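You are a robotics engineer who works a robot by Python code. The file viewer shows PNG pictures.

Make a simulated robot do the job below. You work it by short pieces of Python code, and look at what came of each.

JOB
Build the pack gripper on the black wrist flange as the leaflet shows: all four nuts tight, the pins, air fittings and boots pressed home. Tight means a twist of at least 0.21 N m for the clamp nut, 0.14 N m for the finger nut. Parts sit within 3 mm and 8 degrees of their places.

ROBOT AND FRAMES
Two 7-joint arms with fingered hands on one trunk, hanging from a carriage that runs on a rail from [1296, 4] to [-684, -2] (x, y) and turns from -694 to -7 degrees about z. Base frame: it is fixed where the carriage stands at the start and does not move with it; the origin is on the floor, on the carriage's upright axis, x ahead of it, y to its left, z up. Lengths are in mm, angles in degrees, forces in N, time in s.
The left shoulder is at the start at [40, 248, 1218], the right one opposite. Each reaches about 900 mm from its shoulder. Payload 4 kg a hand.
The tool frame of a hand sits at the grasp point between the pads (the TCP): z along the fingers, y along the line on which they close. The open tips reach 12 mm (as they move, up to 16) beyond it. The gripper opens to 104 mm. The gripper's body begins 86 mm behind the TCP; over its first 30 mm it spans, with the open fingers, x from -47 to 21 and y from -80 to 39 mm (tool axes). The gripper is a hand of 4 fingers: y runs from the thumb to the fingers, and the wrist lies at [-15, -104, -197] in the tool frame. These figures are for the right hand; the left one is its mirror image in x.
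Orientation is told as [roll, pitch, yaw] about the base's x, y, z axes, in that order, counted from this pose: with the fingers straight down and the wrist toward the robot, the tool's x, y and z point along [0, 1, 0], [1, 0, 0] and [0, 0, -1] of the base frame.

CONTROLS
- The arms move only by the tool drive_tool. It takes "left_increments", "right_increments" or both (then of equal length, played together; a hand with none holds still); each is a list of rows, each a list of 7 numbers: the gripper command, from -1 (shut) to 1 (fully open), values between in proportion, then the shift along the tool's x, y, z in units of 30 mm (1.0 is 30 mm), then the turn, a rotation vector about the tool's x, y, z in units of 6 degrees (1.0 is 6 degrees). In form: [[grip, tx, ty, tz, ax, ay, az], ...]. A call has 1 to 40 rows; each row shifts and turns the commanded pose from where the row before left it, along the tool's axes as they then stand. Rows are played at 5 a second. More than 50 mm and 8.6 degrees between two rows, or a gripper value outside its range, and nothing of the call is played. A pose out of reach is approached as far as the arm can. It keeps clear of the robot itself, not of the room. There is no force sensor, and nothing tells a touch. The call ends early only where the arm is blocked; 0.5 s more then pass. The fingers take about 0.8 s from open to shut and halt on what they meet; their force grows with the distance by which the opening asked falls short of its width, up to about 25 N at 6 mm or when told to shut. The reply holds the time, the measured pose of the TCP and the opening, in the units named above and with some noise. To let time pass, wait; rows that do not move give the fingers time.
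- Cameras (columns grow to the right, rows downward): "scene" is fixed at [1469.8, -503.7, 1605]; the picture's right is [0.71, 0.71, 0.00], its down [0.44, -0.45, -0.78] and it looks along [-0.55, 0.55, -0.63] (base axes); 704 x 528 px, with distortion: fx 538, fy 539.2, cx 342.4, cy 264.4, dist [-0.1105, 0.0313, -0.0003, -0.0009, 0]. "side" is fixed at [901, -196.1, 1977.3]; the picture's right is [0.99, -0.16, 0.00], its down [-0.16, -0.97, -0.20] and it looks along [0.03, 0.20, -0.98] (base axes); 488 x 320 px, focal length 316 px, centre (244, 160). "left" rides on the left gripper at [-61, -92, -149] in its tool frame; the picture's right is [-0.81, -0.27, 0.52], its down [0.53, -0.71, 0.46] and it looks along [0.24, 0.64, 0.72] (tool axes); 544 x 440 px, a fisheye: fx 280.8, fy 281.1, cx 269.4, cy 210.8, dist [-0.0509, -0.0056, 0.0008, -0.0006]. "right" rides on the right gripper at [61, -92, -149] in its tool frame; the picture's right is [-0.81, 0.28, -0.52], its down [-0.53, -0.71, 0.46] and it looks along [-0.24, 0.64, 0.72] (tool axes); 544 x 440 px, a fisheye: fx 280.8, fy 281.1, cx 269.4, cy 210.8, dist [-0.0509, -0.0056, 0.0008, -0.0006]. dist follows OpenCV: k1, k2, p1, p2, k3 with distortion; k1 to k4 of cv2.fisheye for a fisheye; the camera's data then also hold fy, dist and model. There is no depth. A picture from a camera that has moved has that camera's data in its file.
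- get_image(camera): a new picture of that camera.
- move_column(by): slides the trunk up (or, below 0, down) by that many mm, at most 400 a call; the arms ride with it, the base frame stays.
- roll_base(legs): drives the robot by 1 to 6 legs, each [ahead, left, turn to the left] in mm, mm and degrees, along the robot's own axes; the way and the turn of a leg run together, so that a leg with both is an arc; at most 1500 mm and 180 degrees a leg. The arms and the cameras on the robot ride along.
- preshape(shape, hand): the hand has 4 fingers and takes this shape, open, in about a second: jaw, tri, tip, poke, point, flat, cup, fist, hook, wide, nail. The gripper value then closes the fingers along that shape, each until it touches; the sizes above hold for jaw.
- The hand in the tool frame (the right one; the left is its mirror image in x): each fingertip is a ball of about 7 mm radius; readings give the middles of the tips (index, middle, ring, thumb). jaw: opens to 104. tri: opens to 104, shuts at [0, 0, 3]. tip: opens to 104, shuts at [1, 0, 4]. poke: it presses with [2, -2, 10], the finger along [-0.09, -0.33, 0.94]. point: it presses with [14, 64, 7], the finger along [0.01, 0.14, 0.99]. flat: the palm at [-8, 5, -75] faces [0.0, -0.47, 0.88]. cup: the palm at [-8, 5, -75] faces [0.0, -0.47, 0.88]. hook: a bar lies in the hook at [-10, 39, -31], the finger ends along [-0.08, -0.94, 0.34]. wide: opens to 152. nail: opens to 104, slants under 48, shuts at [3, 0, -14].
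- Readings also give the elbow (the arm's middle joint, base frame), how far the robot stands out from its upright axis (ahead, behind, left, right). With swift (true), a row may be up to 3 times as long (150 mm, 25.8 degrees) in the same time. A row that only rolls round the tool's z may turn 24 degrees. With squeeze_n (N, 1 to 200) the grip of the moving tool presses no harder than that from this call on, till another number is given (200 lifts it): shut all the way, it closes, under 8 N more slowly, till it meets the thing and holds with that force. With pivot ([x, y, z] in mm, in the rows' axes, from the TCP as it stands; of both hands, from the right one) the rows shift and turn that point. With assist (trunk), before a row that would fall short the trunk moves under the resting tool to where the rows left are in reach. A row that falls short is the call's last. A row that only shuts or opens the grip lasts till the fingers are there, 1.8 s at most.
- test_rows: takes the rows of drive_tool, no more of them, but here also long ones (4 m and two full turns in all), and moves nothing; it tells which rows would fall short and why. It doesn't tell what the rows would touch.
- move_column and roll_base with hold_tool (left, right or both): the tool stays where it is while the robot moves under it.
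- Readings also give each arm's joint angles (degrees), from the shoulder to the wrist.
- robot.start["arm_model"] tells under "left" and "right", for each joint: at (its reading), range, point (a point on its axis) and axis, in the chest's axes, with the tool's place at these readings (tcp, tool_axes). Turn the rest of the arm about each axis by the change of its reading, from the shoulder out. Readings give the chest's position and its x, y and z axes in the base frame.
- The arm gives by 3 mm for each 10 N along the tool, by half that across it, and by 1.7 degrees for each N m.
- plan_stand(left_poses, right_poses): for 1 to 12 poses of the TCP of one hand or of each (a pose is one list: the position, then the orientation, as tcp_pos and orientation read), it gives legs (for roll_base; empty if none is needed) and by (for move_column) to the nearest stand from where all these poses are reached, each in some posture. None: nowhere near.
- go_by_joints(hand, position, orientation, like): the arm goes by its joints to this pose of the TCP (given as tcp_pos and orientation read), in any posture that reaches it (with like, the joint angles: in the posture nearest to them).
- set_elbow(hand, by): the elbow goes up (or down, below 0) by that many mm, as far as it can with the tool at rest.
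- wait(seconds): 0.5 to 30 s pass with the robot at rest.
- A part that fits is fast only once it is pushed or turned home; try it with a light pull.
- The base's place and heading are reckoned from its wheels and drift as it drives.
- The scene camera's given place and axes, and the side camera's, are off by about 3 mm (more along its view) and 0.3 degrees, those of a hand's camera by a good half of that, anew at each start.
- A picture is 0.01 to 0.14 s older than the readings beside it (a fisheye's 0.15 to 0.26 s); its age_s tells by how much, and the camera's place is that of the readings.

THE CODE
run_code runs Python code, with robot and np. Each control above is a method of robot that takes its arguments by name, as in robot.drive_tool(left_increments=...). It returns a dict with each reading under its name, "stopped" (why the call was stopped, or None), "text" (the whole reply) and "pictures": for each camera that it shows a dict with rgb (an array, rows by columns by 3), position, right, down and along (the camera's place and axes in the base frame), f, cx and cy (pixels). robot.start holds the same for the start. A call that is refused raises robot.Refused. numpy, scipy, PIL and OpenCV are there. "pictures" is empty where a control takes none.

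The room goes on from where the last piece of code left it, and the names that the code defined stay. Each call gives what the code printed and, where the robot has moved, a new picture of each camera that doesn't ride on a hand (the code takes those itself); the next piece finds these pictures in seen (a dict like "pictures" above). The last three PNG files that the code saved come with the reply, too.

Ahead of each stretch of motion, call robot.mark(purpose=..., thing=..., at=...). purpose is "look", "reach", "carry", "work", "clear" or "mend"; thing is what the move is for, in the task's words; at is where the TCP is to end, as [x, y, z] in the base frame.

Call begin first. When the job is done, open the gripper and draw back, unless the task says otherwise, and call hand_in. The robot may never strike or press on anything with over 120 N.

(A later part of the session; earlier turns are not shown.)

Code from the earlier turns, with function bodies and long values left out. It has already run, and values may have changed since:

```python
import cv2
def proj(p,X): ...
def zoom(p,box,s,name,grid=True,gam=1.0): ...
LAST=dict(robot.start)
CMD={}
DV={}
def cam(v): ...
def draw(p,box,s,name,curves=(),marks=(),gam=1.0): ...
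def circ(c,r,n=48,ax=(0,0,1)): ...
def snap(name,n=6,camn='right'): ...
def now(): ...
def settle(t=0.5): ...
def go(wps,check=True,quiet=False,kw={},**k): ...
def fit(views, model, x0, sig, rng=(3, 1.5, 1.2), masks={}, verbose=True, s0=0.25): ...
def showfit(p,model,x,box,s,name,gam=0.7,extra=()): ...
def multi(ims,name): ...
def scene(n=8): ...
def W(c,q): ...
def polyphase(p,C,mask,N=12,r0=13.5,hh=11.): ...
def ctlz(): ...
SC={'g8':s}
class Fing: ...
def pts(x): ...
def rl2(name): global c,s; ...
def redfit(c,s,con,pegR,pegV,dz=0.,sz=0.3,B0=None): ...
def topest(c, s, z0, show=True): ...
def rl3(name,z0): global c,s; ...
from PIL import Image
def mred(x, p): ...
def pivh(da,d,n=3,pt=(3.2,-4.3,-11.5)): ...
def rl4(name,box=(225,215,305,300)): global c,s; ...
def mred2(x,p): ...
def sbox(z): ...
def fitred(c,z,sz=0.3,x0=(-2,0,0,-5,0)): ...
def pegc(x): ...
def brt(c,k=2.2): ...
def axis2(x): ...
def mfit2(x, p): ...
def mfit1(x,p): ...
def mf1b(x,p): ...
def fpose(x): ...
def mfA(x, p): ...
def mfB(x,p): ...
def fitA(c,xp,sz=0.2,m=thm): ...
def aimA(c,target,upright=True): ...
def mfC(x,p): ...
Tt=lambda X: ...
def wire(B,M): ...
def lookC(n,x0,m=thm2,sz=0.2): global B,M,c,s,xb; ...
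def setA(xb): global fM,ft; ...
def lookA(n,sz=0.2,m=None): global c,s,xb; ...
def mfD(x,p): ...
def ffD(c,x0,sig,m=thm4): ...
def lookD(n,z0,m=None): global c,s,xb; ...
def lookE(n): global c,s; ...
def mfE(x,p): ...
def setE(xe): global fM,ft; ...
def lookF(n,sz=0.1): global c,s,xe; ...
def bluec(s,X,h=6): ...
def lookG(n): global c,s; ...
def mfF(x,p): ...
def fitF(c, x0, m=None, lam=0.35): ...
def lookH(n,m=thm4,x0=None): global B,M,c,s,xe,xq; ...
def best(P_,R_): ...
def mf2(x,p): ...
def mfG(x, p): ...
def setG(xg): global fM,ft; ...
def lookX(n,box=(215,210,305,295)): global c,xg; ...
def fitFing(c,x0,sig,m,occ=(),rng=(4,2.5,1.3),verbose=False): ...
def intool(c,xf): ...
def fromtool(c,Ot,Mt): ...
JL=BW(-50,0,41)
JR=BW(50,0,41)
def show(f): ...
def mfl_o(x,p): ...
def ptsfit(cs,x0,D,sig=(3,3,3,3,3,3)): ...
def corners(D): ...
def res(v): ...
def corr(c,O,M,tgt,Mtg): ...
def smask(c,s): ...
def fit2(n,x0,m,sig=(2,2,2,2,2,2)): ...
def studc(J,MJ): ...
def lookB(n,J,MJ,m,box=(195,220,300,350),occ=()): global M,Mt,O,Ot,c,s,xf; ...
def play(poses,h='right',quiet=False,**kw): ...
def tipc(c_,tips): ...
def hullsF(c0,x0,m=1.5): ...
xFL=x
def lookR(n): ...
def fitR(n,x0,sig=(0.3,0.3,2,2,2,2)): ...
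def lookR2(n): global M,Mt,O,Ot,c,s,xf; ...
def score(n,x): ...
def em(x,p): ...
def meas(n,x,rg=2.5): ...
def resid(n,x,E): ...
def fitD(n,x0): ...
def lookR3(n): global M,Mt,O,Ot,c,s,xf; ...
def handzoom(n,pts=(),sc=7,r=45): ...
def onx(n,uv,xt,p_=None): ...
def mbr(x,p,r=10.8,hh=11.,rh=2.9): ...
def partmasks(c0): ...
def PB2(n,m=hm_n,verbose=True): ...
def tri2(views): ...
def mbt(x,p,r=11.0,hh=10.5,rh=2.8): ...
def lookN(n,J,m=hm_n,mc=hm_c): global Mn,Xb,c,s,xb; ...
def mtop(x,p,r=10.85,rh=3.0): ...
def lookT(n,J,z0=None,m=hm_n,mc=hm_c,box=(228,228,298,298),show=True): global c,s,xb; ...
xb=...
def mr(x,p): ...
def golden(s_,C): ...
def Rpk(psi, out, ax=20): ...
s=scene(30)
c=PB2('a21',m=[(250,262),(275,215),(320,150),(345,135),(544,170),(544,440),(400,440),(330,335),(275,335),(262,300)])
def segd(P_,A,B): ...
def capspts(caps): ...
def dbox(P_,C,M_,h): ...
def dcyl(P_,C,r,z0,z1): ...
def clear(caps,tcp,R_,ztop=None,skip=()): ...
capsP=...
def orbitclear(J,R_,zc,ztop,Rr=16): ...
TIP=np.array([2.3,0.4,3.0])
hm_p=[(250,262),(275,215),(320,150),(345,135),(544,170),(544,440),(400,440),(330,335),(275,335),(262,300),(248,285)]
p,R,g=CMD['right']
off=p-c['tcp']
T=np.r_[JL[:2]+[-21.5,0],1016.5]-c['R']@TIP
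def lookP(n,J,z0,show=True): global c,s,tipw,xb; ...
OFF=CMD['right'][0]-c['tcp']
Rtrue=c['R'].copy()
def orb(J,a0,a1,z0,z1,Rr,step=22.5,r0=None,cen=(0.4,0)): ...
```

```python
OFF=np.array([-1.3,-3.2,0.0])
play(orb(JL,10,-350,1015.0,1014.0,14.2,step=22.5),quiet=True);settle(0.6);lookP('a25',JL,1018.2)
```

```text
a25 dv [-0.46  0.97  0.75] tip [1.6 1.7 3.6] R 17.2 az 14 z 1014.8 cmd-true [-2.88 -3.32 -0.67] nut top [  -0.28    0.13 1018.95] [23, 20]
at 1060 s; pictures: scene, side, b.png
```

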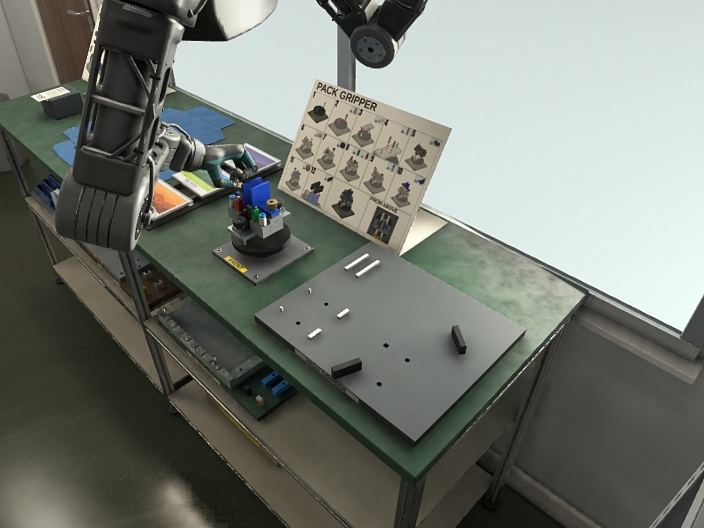

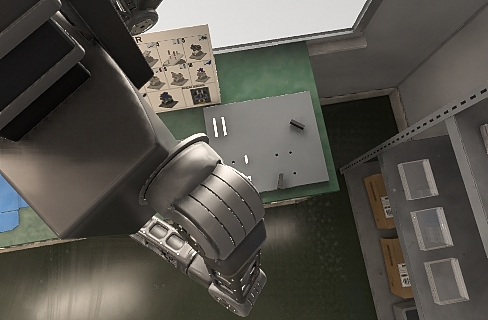

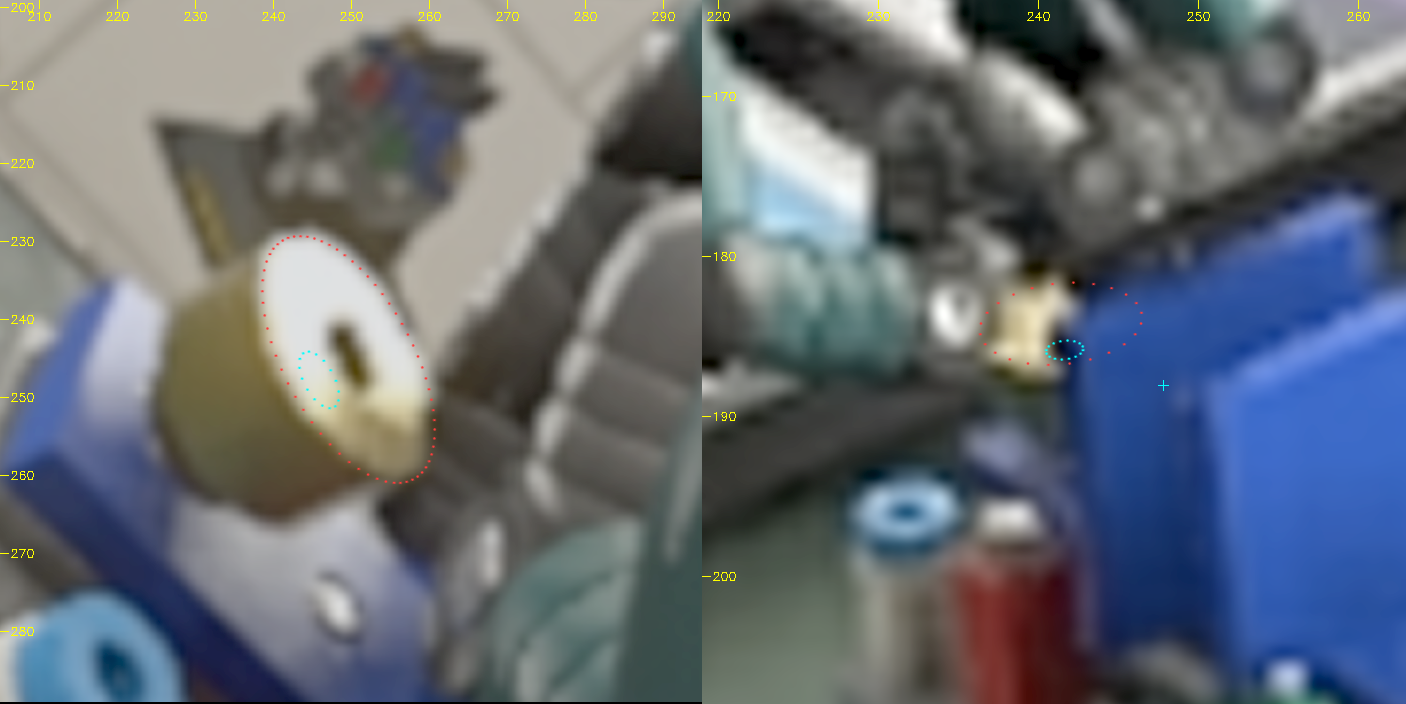

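```python
for n,z in (('a23',1019.86),('a24',1019.38),('a25',1018.95)):
    c_=cam(n);print(n,polyphase(c_,np.r_[JL[:2]+[-0.25,0.1],z-0.4],hm_p,r0=10.85,hh=11.5))
    x=fit([c_],Fing(xFL),xFL,[1,1,1,2,2,2],rng=(2.5,1.5),masks={0:[hm_p]+[[tuple(u) for u in cv2.convexHull(proj(c_,np.r_[circ(np.r_[JL[:2],1021],12,12),circ(np.r_[JL[:2],1005],12,12)]).astype(np.float32))[:,0]]]+partmasks(c_)[4:]},verbose=False);print(x-xFL)
multi([zoom(SC[n],(232,168,272,208),9,'a.png',gam=0.7) for n in ('a21','a22','a23','a25')],'a.png')
draw(c,(170,200,340,380),5,'b.png',[q[0] for q in Fing(xFL)(xFL,c)],gam=0.7)
print(sorted([(v[0],v[1],k) for k,v in clear(capsP,c['tcp'],c['R'],1019).items()])[:6])
```

```text
a23 (np.float64(1.9), np.float64(0.118))
[-0.36  0.73 -0.24 -1.21  1.27 -2.18]
a24 (np.float64(11.7), np.float64(0.077))
[-0.35  0.71 -0.4  -1.97  1.43 -2.21]
a25 (np.float64(2.5), np.float64(0.017))
[-0.49  0.36  0.09 -1.01  1.51 -2.17]
[(-4.3, 'idx', 'nutL'), (4.9, 'idx', 'studL'), (8.1, 'idx', 'footL'), (9.8, 'ring', 'bladeL'), (14.8, 'th', 'capL'), (18.7, 'th', 'fitL')]
at 1060 s; pictures: a.png, b.png
```

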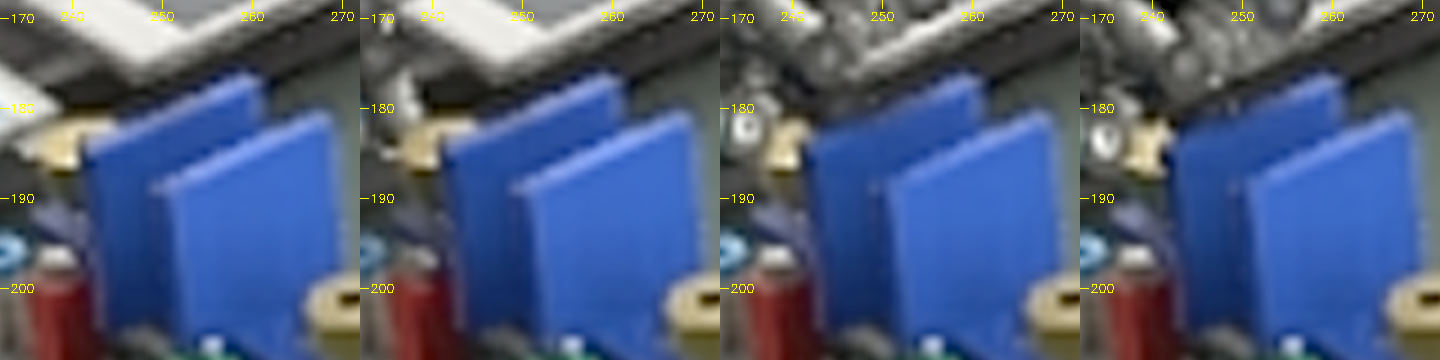

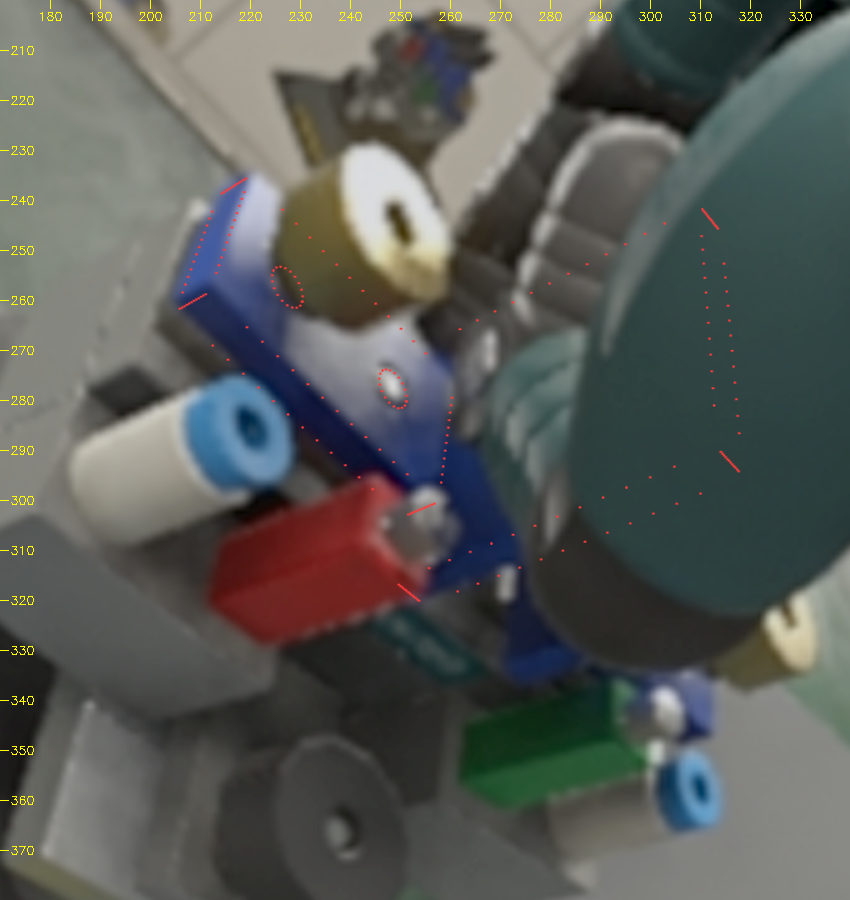

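```python
a=10
for i,n in enumerate(('a26','a27','a28','a29')):
    play(orb(JL,a,a-90,1014.0,1014.0,14.6,step=22.5),quiet=True);a-=90;settle(0.5);lookP(n,JL,1018.7,show=False)
    print('    cmd az',a%360,'read-ctl',now()[0]-ctlz(),'tcp R',(c['tcp']+c['R']@TIP-JL)[:2])
multi([draw(cam(n),(195,205,305,315),3.4,'a.png',[circ(np.r_[JL[:2],1018.3],10.85,24)],gam=0.7) for n in ('a26','a27','a28','a29')],'a.png')
multi([zoom(SC[n],(220,165,256,201),10,'b.png',gam=0.7) for n in ('a26','a27','a28','a29')],'b.png');
```

```text
a26 dv [-0.83  0.12 -0.03] tip [ 3.1 -0.3  3.1] R 15.8 az 276 z 1013.2 cmd-true [-0.78 -2.44  0.28] nut top [  -0.08    0.04 1018.18] [7, 11]
    cmd az 280 read-ctl [0.51 1.11 0.21] tcp R [  2.42 -15.13]
a27 dv [-0.06  1.25  0.61] tip [ 3.2 -1.6  2.4] R 18.6 az 203 z 1013.2 cmd-true [ 1.   -0.6   0.46] nut top [   0.     0.  1018.7] [0, 0]
    cmd az 190 read-ctl [-2.05 -2.01 -0.83] tcp R [-16.28  -5.13]
a28 dv [0.62 0.44 0.82] tip [2.2 2.1 3.8] R 17.5 az 98 z 1013.6 cmd-true [-0.72 -4.24  0.28] nut top [   0.     0.  1018.7] [0, 0]
    cmd az 100 read-ctl [-0.84  2.11 -0.69] tcp R [-2.71 15.44]
a29 dv [-0.22  0.29  0.75] tip [ 3.9 -2.7  1.7] R 15.6 az 357 z 1013.9 cmd-true [-3.67 -3.25 -0.26] nut top [  -0.29    0.13 1018.67] [24, 21]
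    cmd az 10 read-ctl [ 2.71  1.55 -0.14] tcp R [17.15  2.61]
at 1067 s; pictures: scene, side, a.png, b.png
```

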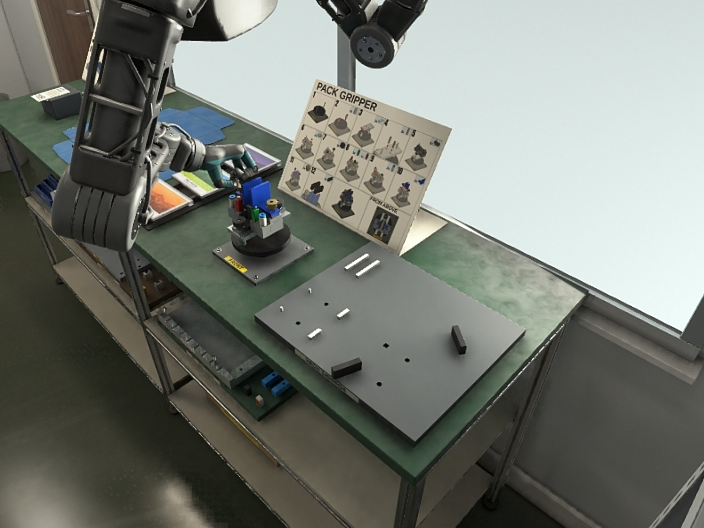

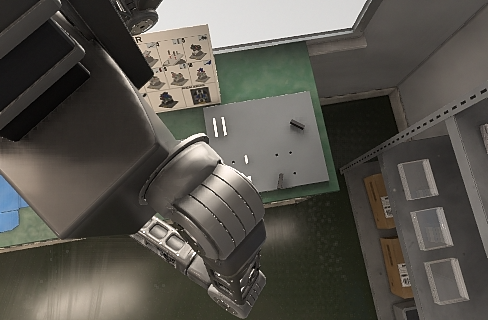

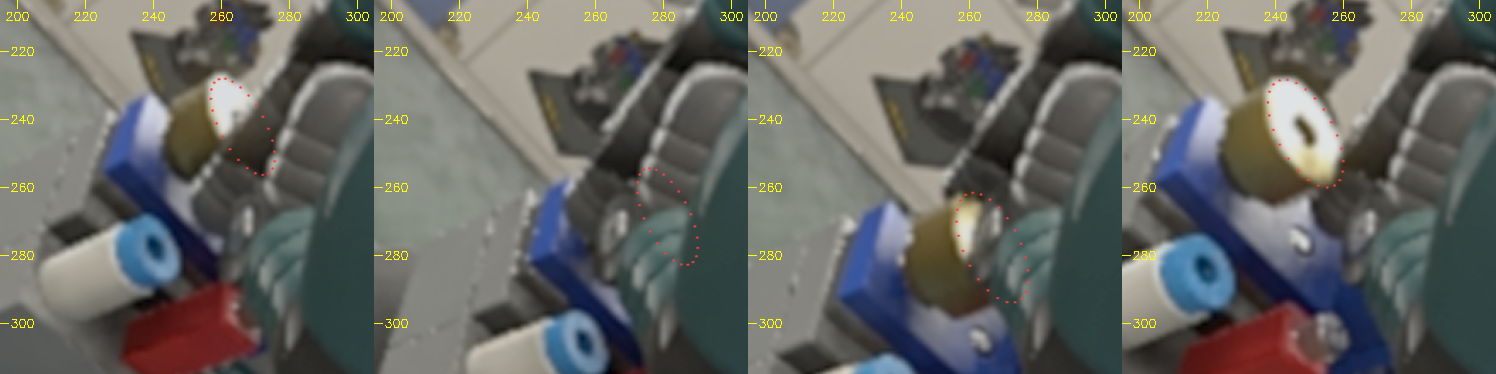

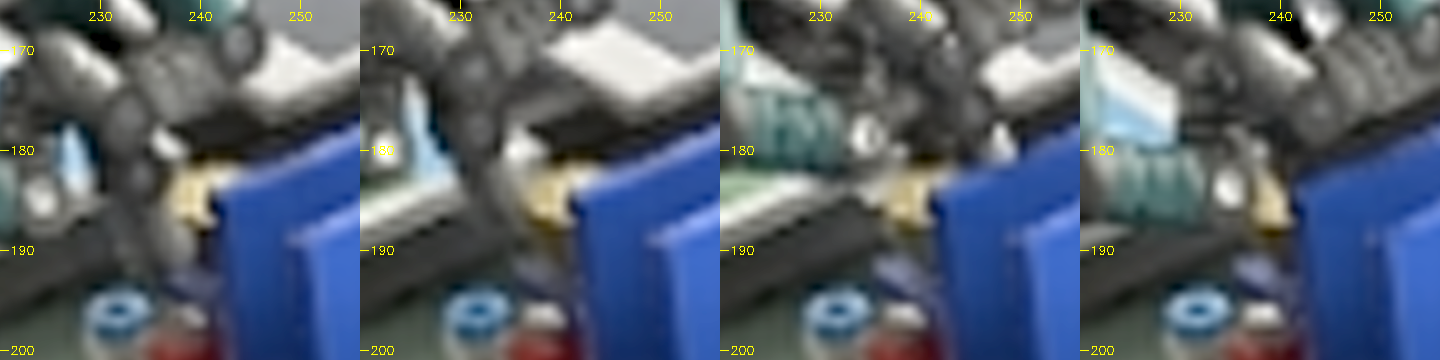

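```python
def orb(J,a0,a1,z0,z1,Rr,step=30.,r0=None,cen=(0.4,0.8),ecc=0.45):
    n=int(np.ceil(abs(a1-a0)/step));p,R,g=CMD['right'];ps=[]
    for i in range(1,n+1):
        t=i/n;a=np.radians(a0+(a1-a0)*t);rr=Rr if r0 is None or i>2 else r0+(Rr-r0)*i/2.
        ps.append((np.r_[J[:2]+cen+np.array([(rr+ecc)*np.cos(a),(rr-ecc)*np.sin(a)]),z0+(z1-z0)*t]-Rtrue@TIP+OFF,R,g))
    return ps
t0=LAST['clock'];play(orb(JL,10,10-1080,1014.2,1013.4,15.7),quiet=True);print(LAST['clock']-t0);settle(0.6);lookP('a30',JL,1017.5)
```

```text
7.600000000000136
a30 dv [-0.38  0.55  0.26] tip [2.3 3.4 4.4] R 17.6 az 20 z 1013.5 cmd-true [-1.48 -2.39 -0.34] nut top [  -0.25    0.12 1018.12] [24, 20]
at 1075 s; pictures: scene, side, b.png
```

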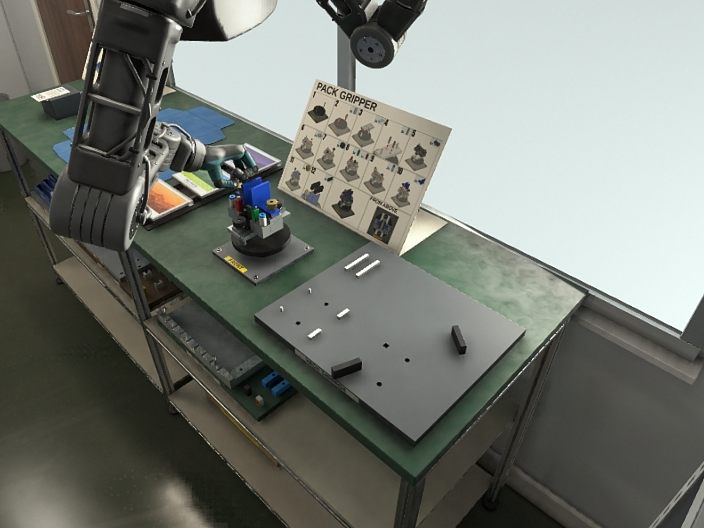

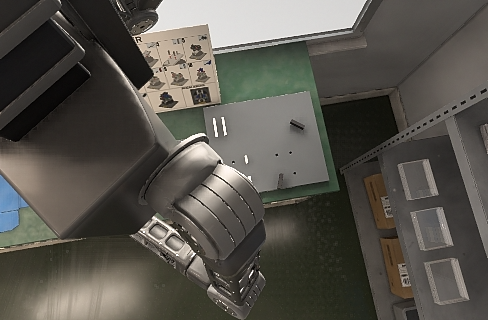

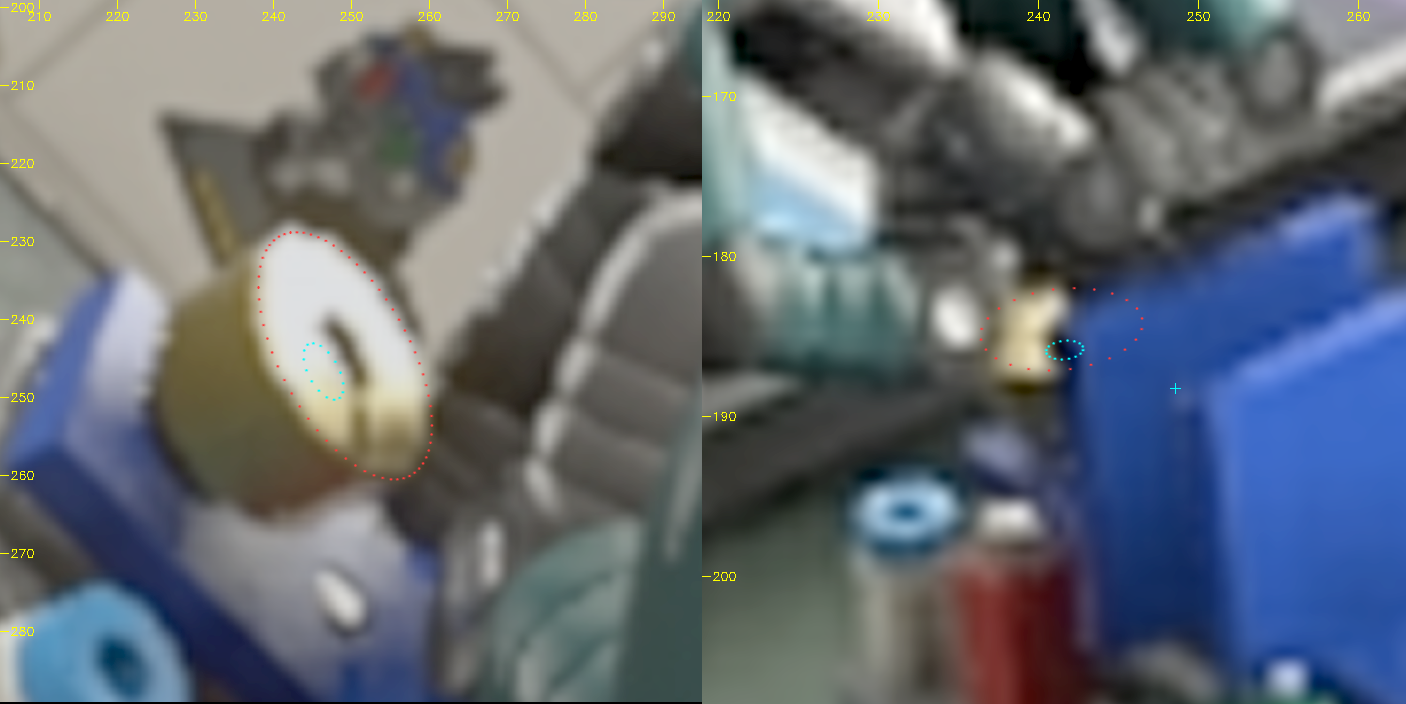

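```python
play(orb(JL,10,10-360,1014.6,1014.6,14.9,step=11.25),quiet=True);settle(0.6);lookP('a31',JL,1017.5)
```

```text
a31 dv [-0.34  1.13  0.62] tip [ 1.7 -0.6  1.9] R 16.7 az 11 z 1015.9 cmd-true [-1.83 -4.49 -0.48] nut top [  -0.27    0.13 1017.59] [24, 21]
at 1083 s; pictures: scene, side, b.png
```

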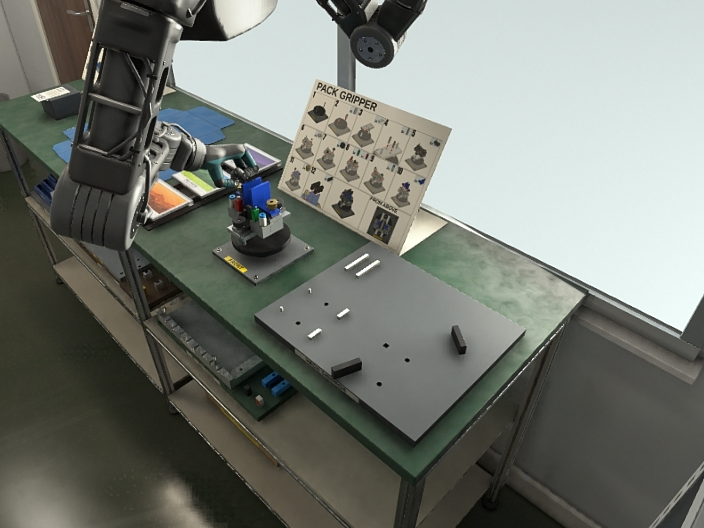

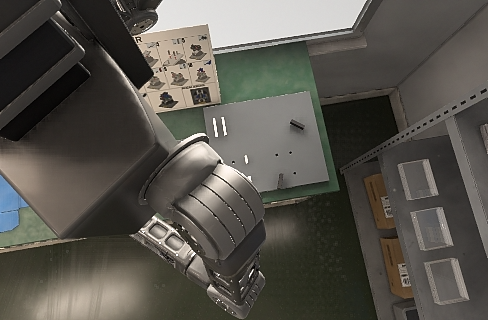

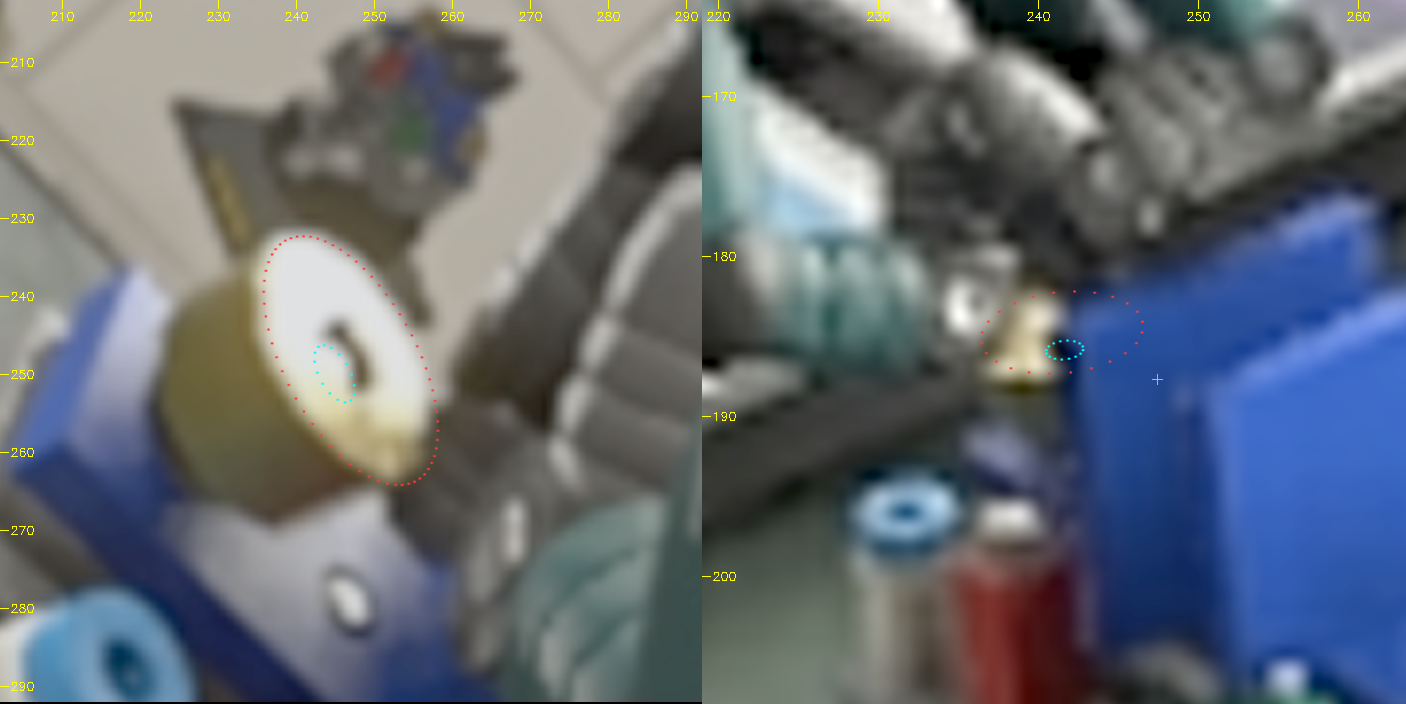

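```python
zt=xb[2]
def spinrun(J,zt,k,name,Rr=14.6,a0=10,cen=(0.4,0.8),rate=0.48,step=18.,**kw):
    z0=max(zt-2.6,1010.2);z1=max(zt-2.6-rate*k,1010.2)
    play(orb(J,a0,a0-360*k,z0,z1,Rr,step=step,cen=cen,**kw),quiet=True);settle(0.5);lookP(name,J,zt-rate*k);print('   per turn',(zt-xb[2])/k);return xb[2]
zt=spinrun(JL,zt,4,'a32')
```

```text
a32 dv [-0.16  0.51  1.18] tip [1.7 0.2 2.5] R 16.9 az 12 z 1015.1 cmd-true [-2.15 -3.89 -1.44] nut top [  -0.26    0.12 1016.97] [24, 21]
   per turn 0.1547525977202895
at 1101 s; pictures: scene, side, b.png
```

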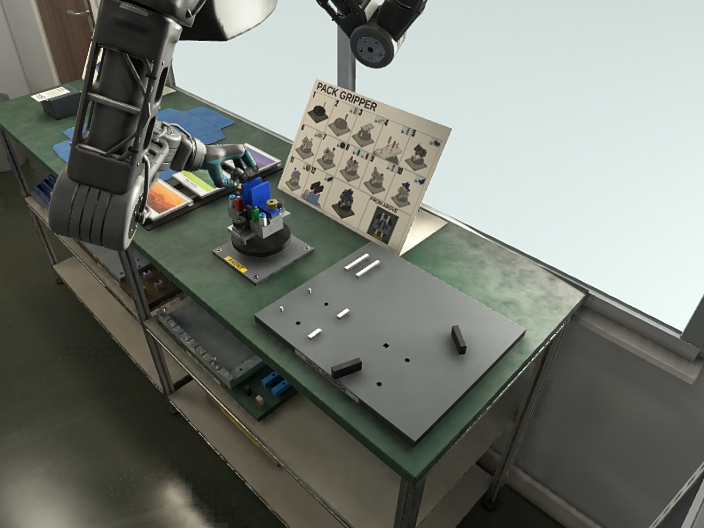

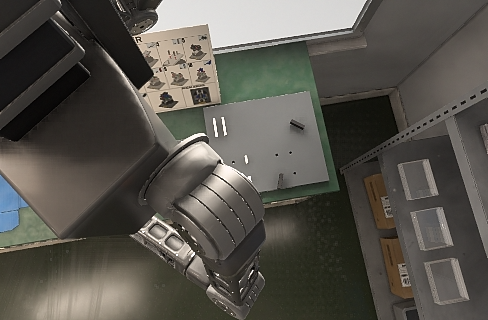

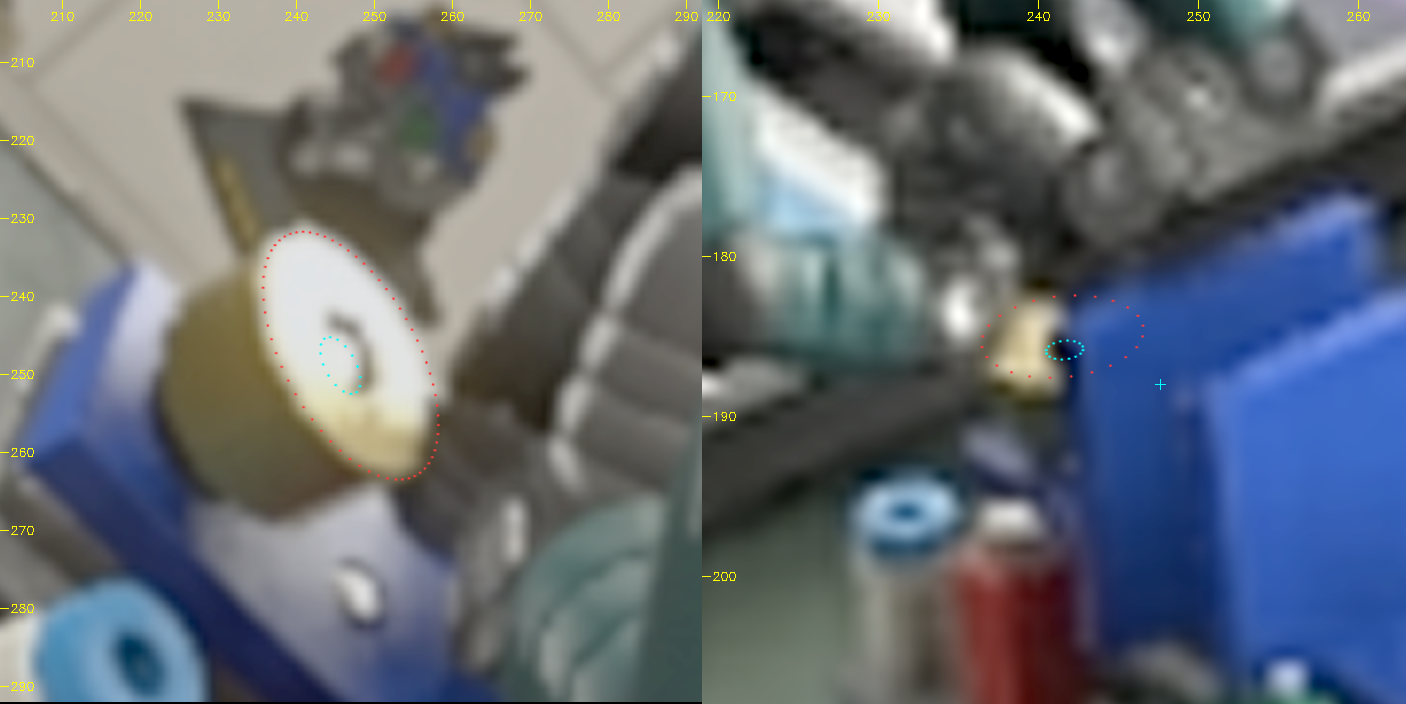

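```python
snap('a33',24);c=PB2('a33',hm_p,verbose=False)
Image.fromarray(cv2.resize(c['rgb'],None,fx=2.4,fy=2.4,interpolation=cv2.INTER_CUBIC)).save('c.png')
multi([zoom(c,(100,140,200,250),7.5,'a.png',gam=0.9),zoom(cam('a21'),(150,140,260,250),7.5,'a.png',gam=0.9)],'a.png')
draw(c,(198,222,268,292),13,'b.png',[(circ(np.r_[JL[:2],998.7],10.8,36),(0,255,0)),(circ(np.r_[JL[:2],998.7],2.9,16),(255,255,0)),(circ(np.r_[JL[:2],1016.97-12],10.8,36),(255,0,0)),(circ(np.r_[JL[:2],1016.6],10.8,36),(255,0,0))],gam=0.6);
```

```text
at 1101 s; pictures: c.png, a.png, b.png
```

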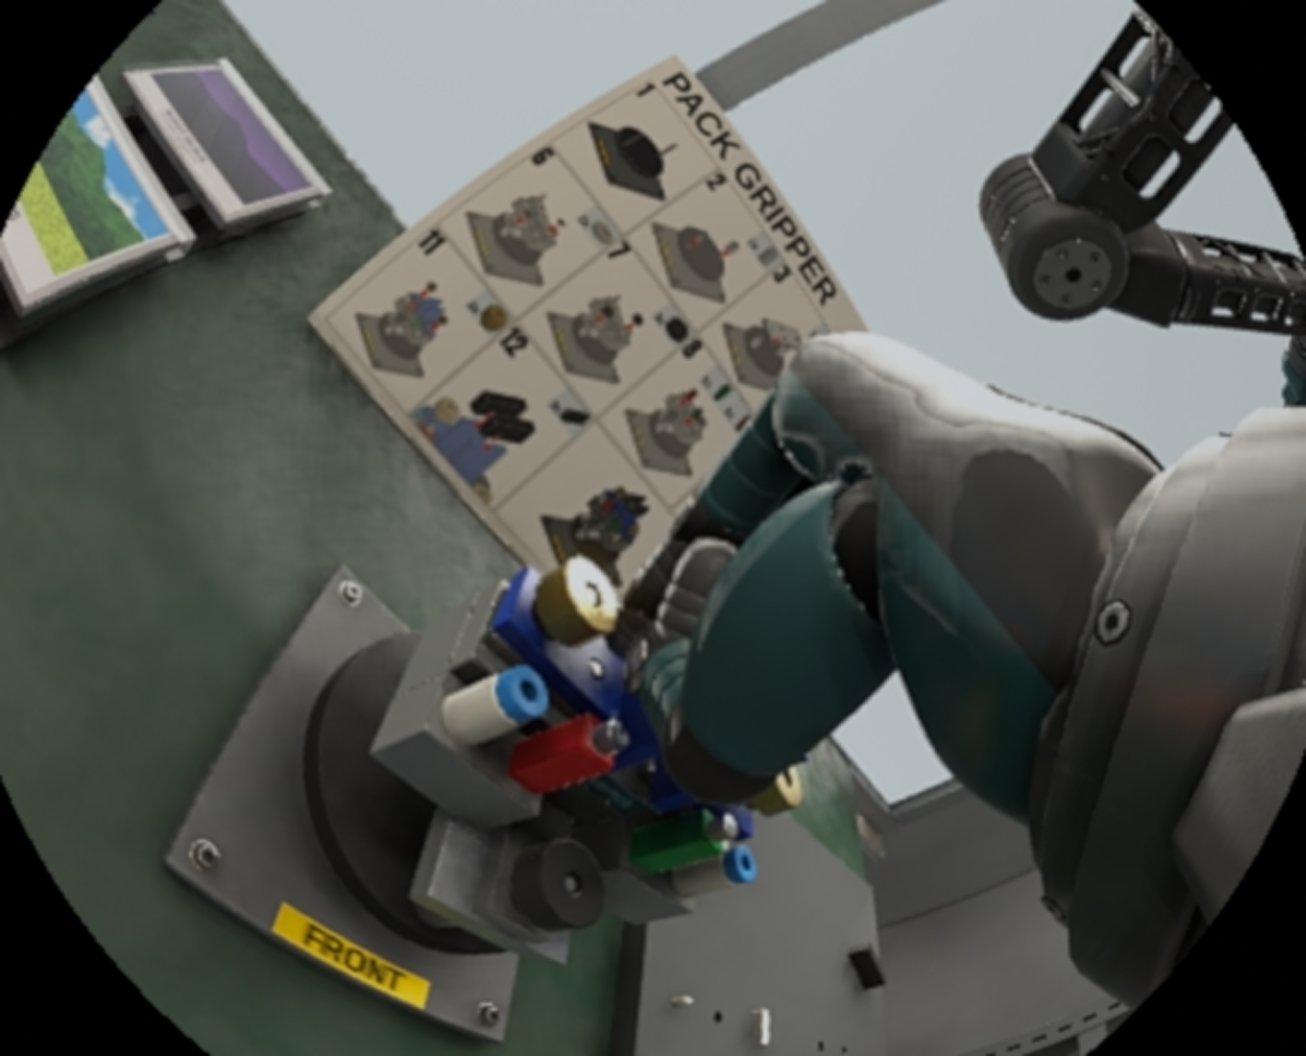

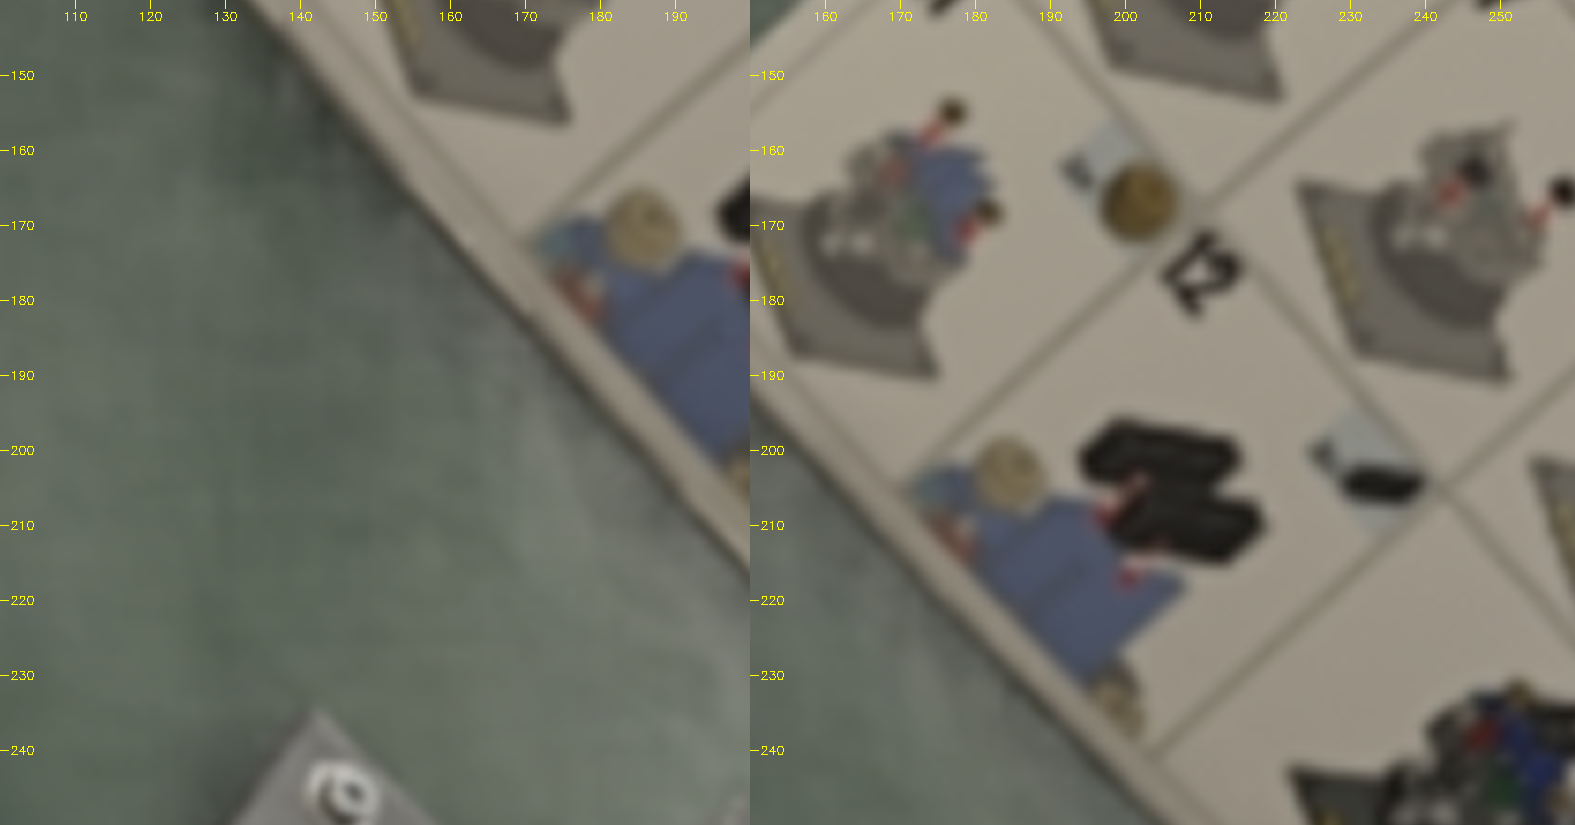

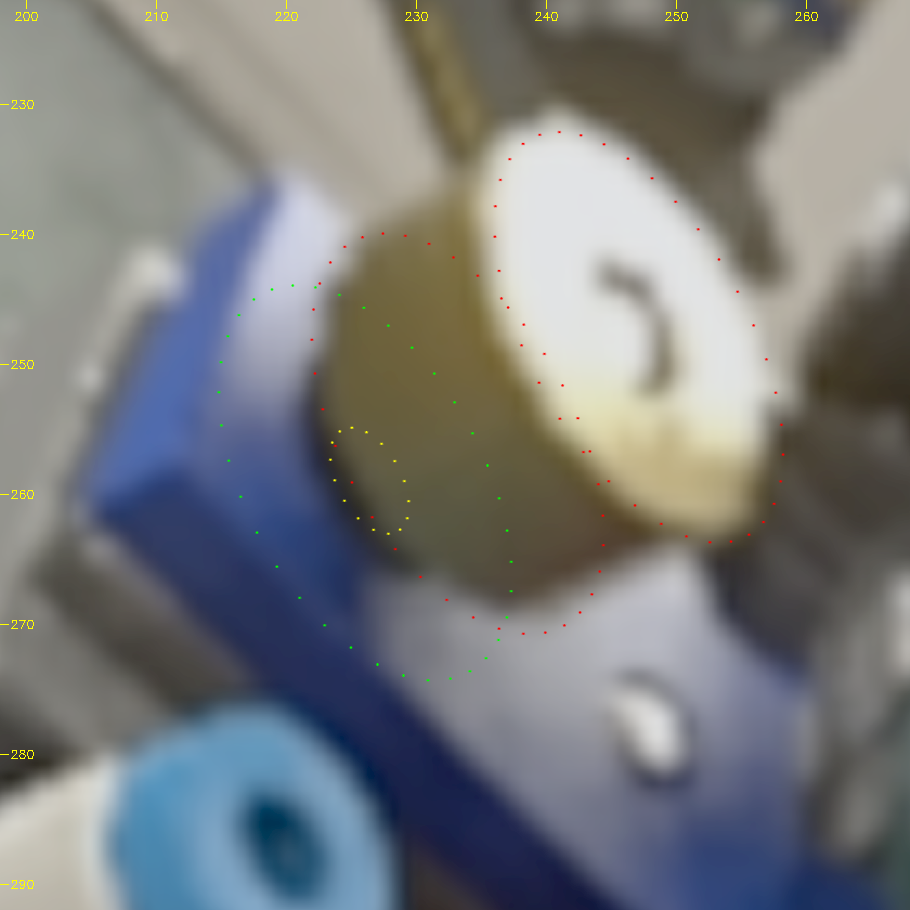

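```python
import inspect
print(now(),CMD['right'])
print(LAST['text'])
```

```text
(array([ 628.46,   56.97, 1016.6 ]), array([[-0.95, -0.1 ,  0.29],
       [ 0.  ,  0.94,  0.34],
       [-0.31,  0.32, -0.89]])) [array([ 626.15,   53.58, 1016.34]), array([[-0.95, -0.11,  0.29],
       [ 0.  ,  0.94,  0.34],
       [-0.31,  0.33, -0.89]]), np.float64(1.0)]
clock: 1100.6
left_tcp_pos: [1074.8, 405.5, 1489.0]
left_orientation: [8.2, -35.4, 18.3]
left_grip_width: 103.5
left_shape: jaw
left_fingertips: [[-6.3, 57.7, 2.9], [11.0, 58.3, 4.9], [27.2, 60.3, 0.1], [0.3, -58.9, 2.2]]
left_joint angles: [33.6, 6.5, -23.4, 129.7, 1.2, -86.8, 11.3]
left_elbow: [711.0, 365.8, 1287.1]
right_tcp_pos: [628.2, 56.7, 1017.5]
right_orientation: [-19.2, -18.9, 96.3]
right_grip_width: 0.0
right_shape: poke
right_fingertips: [[1.7, 0.2, 2.5], [-8.9, -3.9, -46.4], [-25.0, -6.1, -55.2], [6.1, -2.5, -41.2]]
right_joint angles: [-17.6, 26.4, -98.5, 103.2, -81.0, -60.2, 61.8]
right_elbow: [859.1, -317.9, 1252.1]
trunk travel left (down, up): [-662.0, 101.0]
robot x, y, heading: [686.3, 3.3, 37.2]
stands out: [618.0, 203.0, 342.0, 430.0]
chest position: [684.8, 3.5, 1540.6]
chest axes: [[0.7946, 0.6072, 0.0003], [-0.6072, 0.7946, 0.0], [-0.0002, -0.0002, 1.0]]
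at 1101 s; pictures: none, as the robot has not moved
```

```python
snap('a34',10);c=PB2('a34',hm_p)
s=scene(40);SC['a34']=s
from PIL import Image
Image.fromarray(np.clip(c['rgb'],0,255).astype(np.uint8)).resize((1088,880),Image.LANCZOS).save('a.png')
uL=proj(s,JL+[0,0,18])[0].astype(int);uR=proj(s,JR+[0,0,18])[0].astype(int)
multi([draw(s,(uL[0]-22,uL[1]-22,uL[0]+22,uL[1]+22),16,'b.png',[],gam=0.7),draw(s,(uR[0]-22,uR[1]-22,uR[0]+22,uR[1]+22),16,'b.png',[],gam=0.7)],'b.png')
print(proj(c,JL+[0,0,18]),proj(c,JR+[0,0,18]))
```

```text
a34 dv [-0.16  0.49  1.23  0.06  0.06  0.07] sd [0.15 0.15 0.17] edges 271 0.24 pts {} tcp [ 628.3    57.46 1017.82] rpy [-19.11 -18.97  96.35]
[[238.78 252.41]] [[317.24 327.89]]
at 1101 s; pictures: a.png, b.png
```

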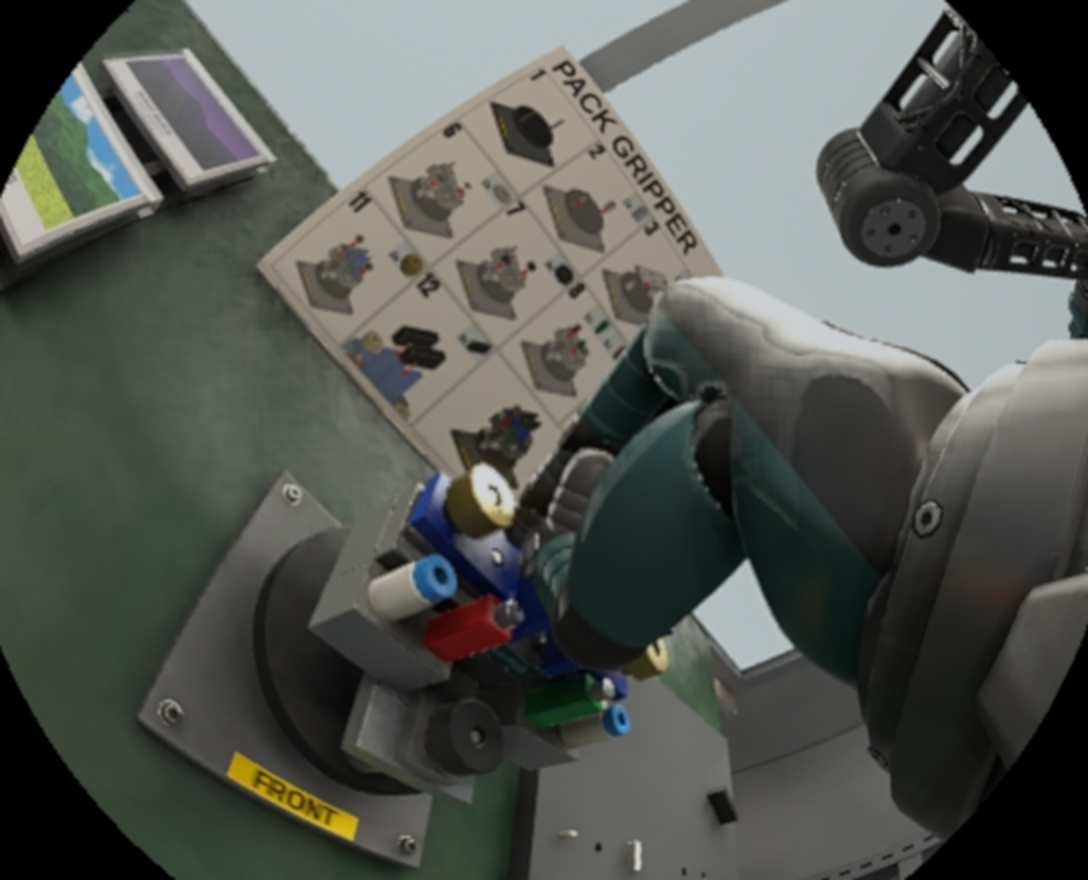

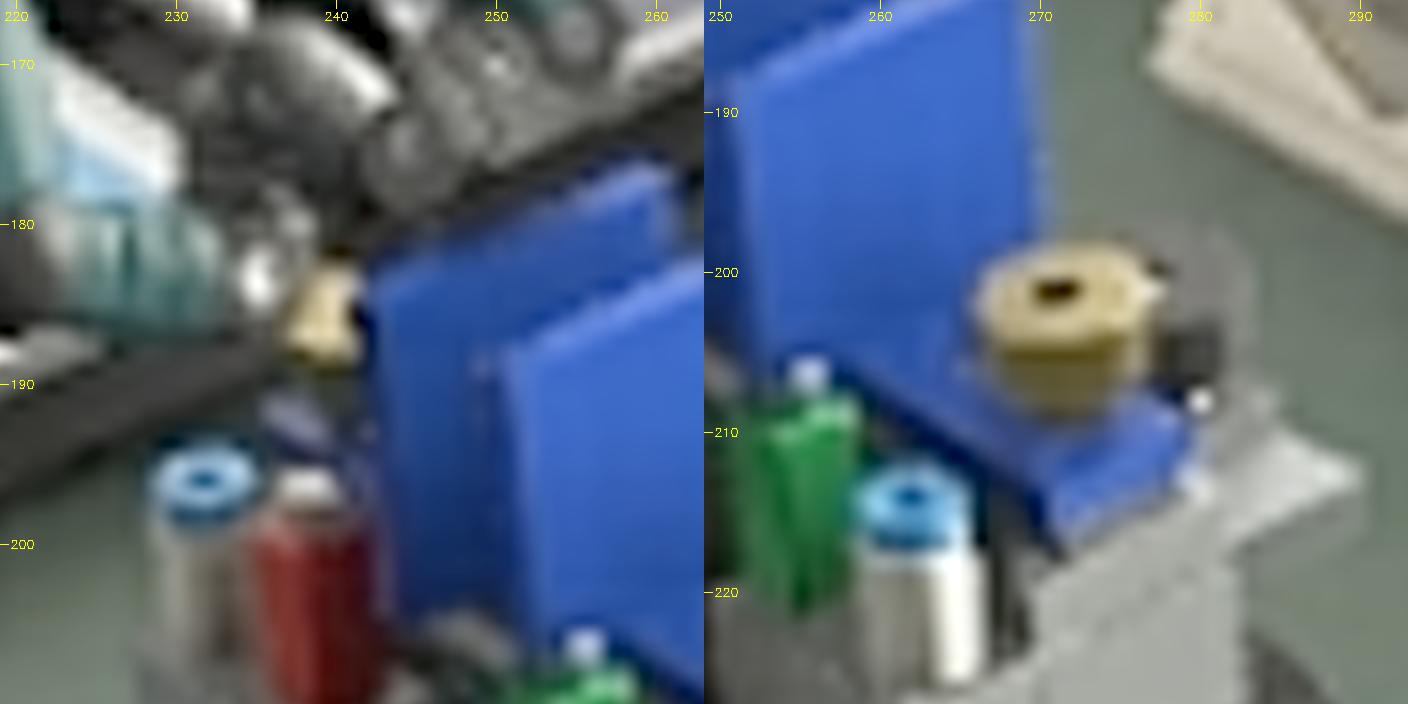

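```python
snap('a35',24);c=PB2('a35',hm_p)
cv=[(circ(np.r_[JL[:2],z],10.8,48),col) for z,col in ((1017,(255,0,0)),(1005,(0,255,0)),(999,(0,255,255)))]
multi([draw(c,(212,222,272,282),12,'a.png',[],gam=0.55),draw(c,(212,222,272,282),12,'a.png',cv,gam=0.55)],'a.png')
multi([draw(c,(140,110,220,190),9,'b.png',[],gam=0.8),draw(c,(165,150,255,240),8,'b.png',[],gam=0.8)],'b.png')
```

```text
a35 dv [-0.14  0.5   1.18  0.06  0.06  0.07] sd [0.15 0.15 0.17] edges 267 0.24 pts {} tcp [ 628.32   57.47 1017.78] rpy [-19.11 -18.97  96.35]
at 1101 s; pictures: a.png, b.png
```

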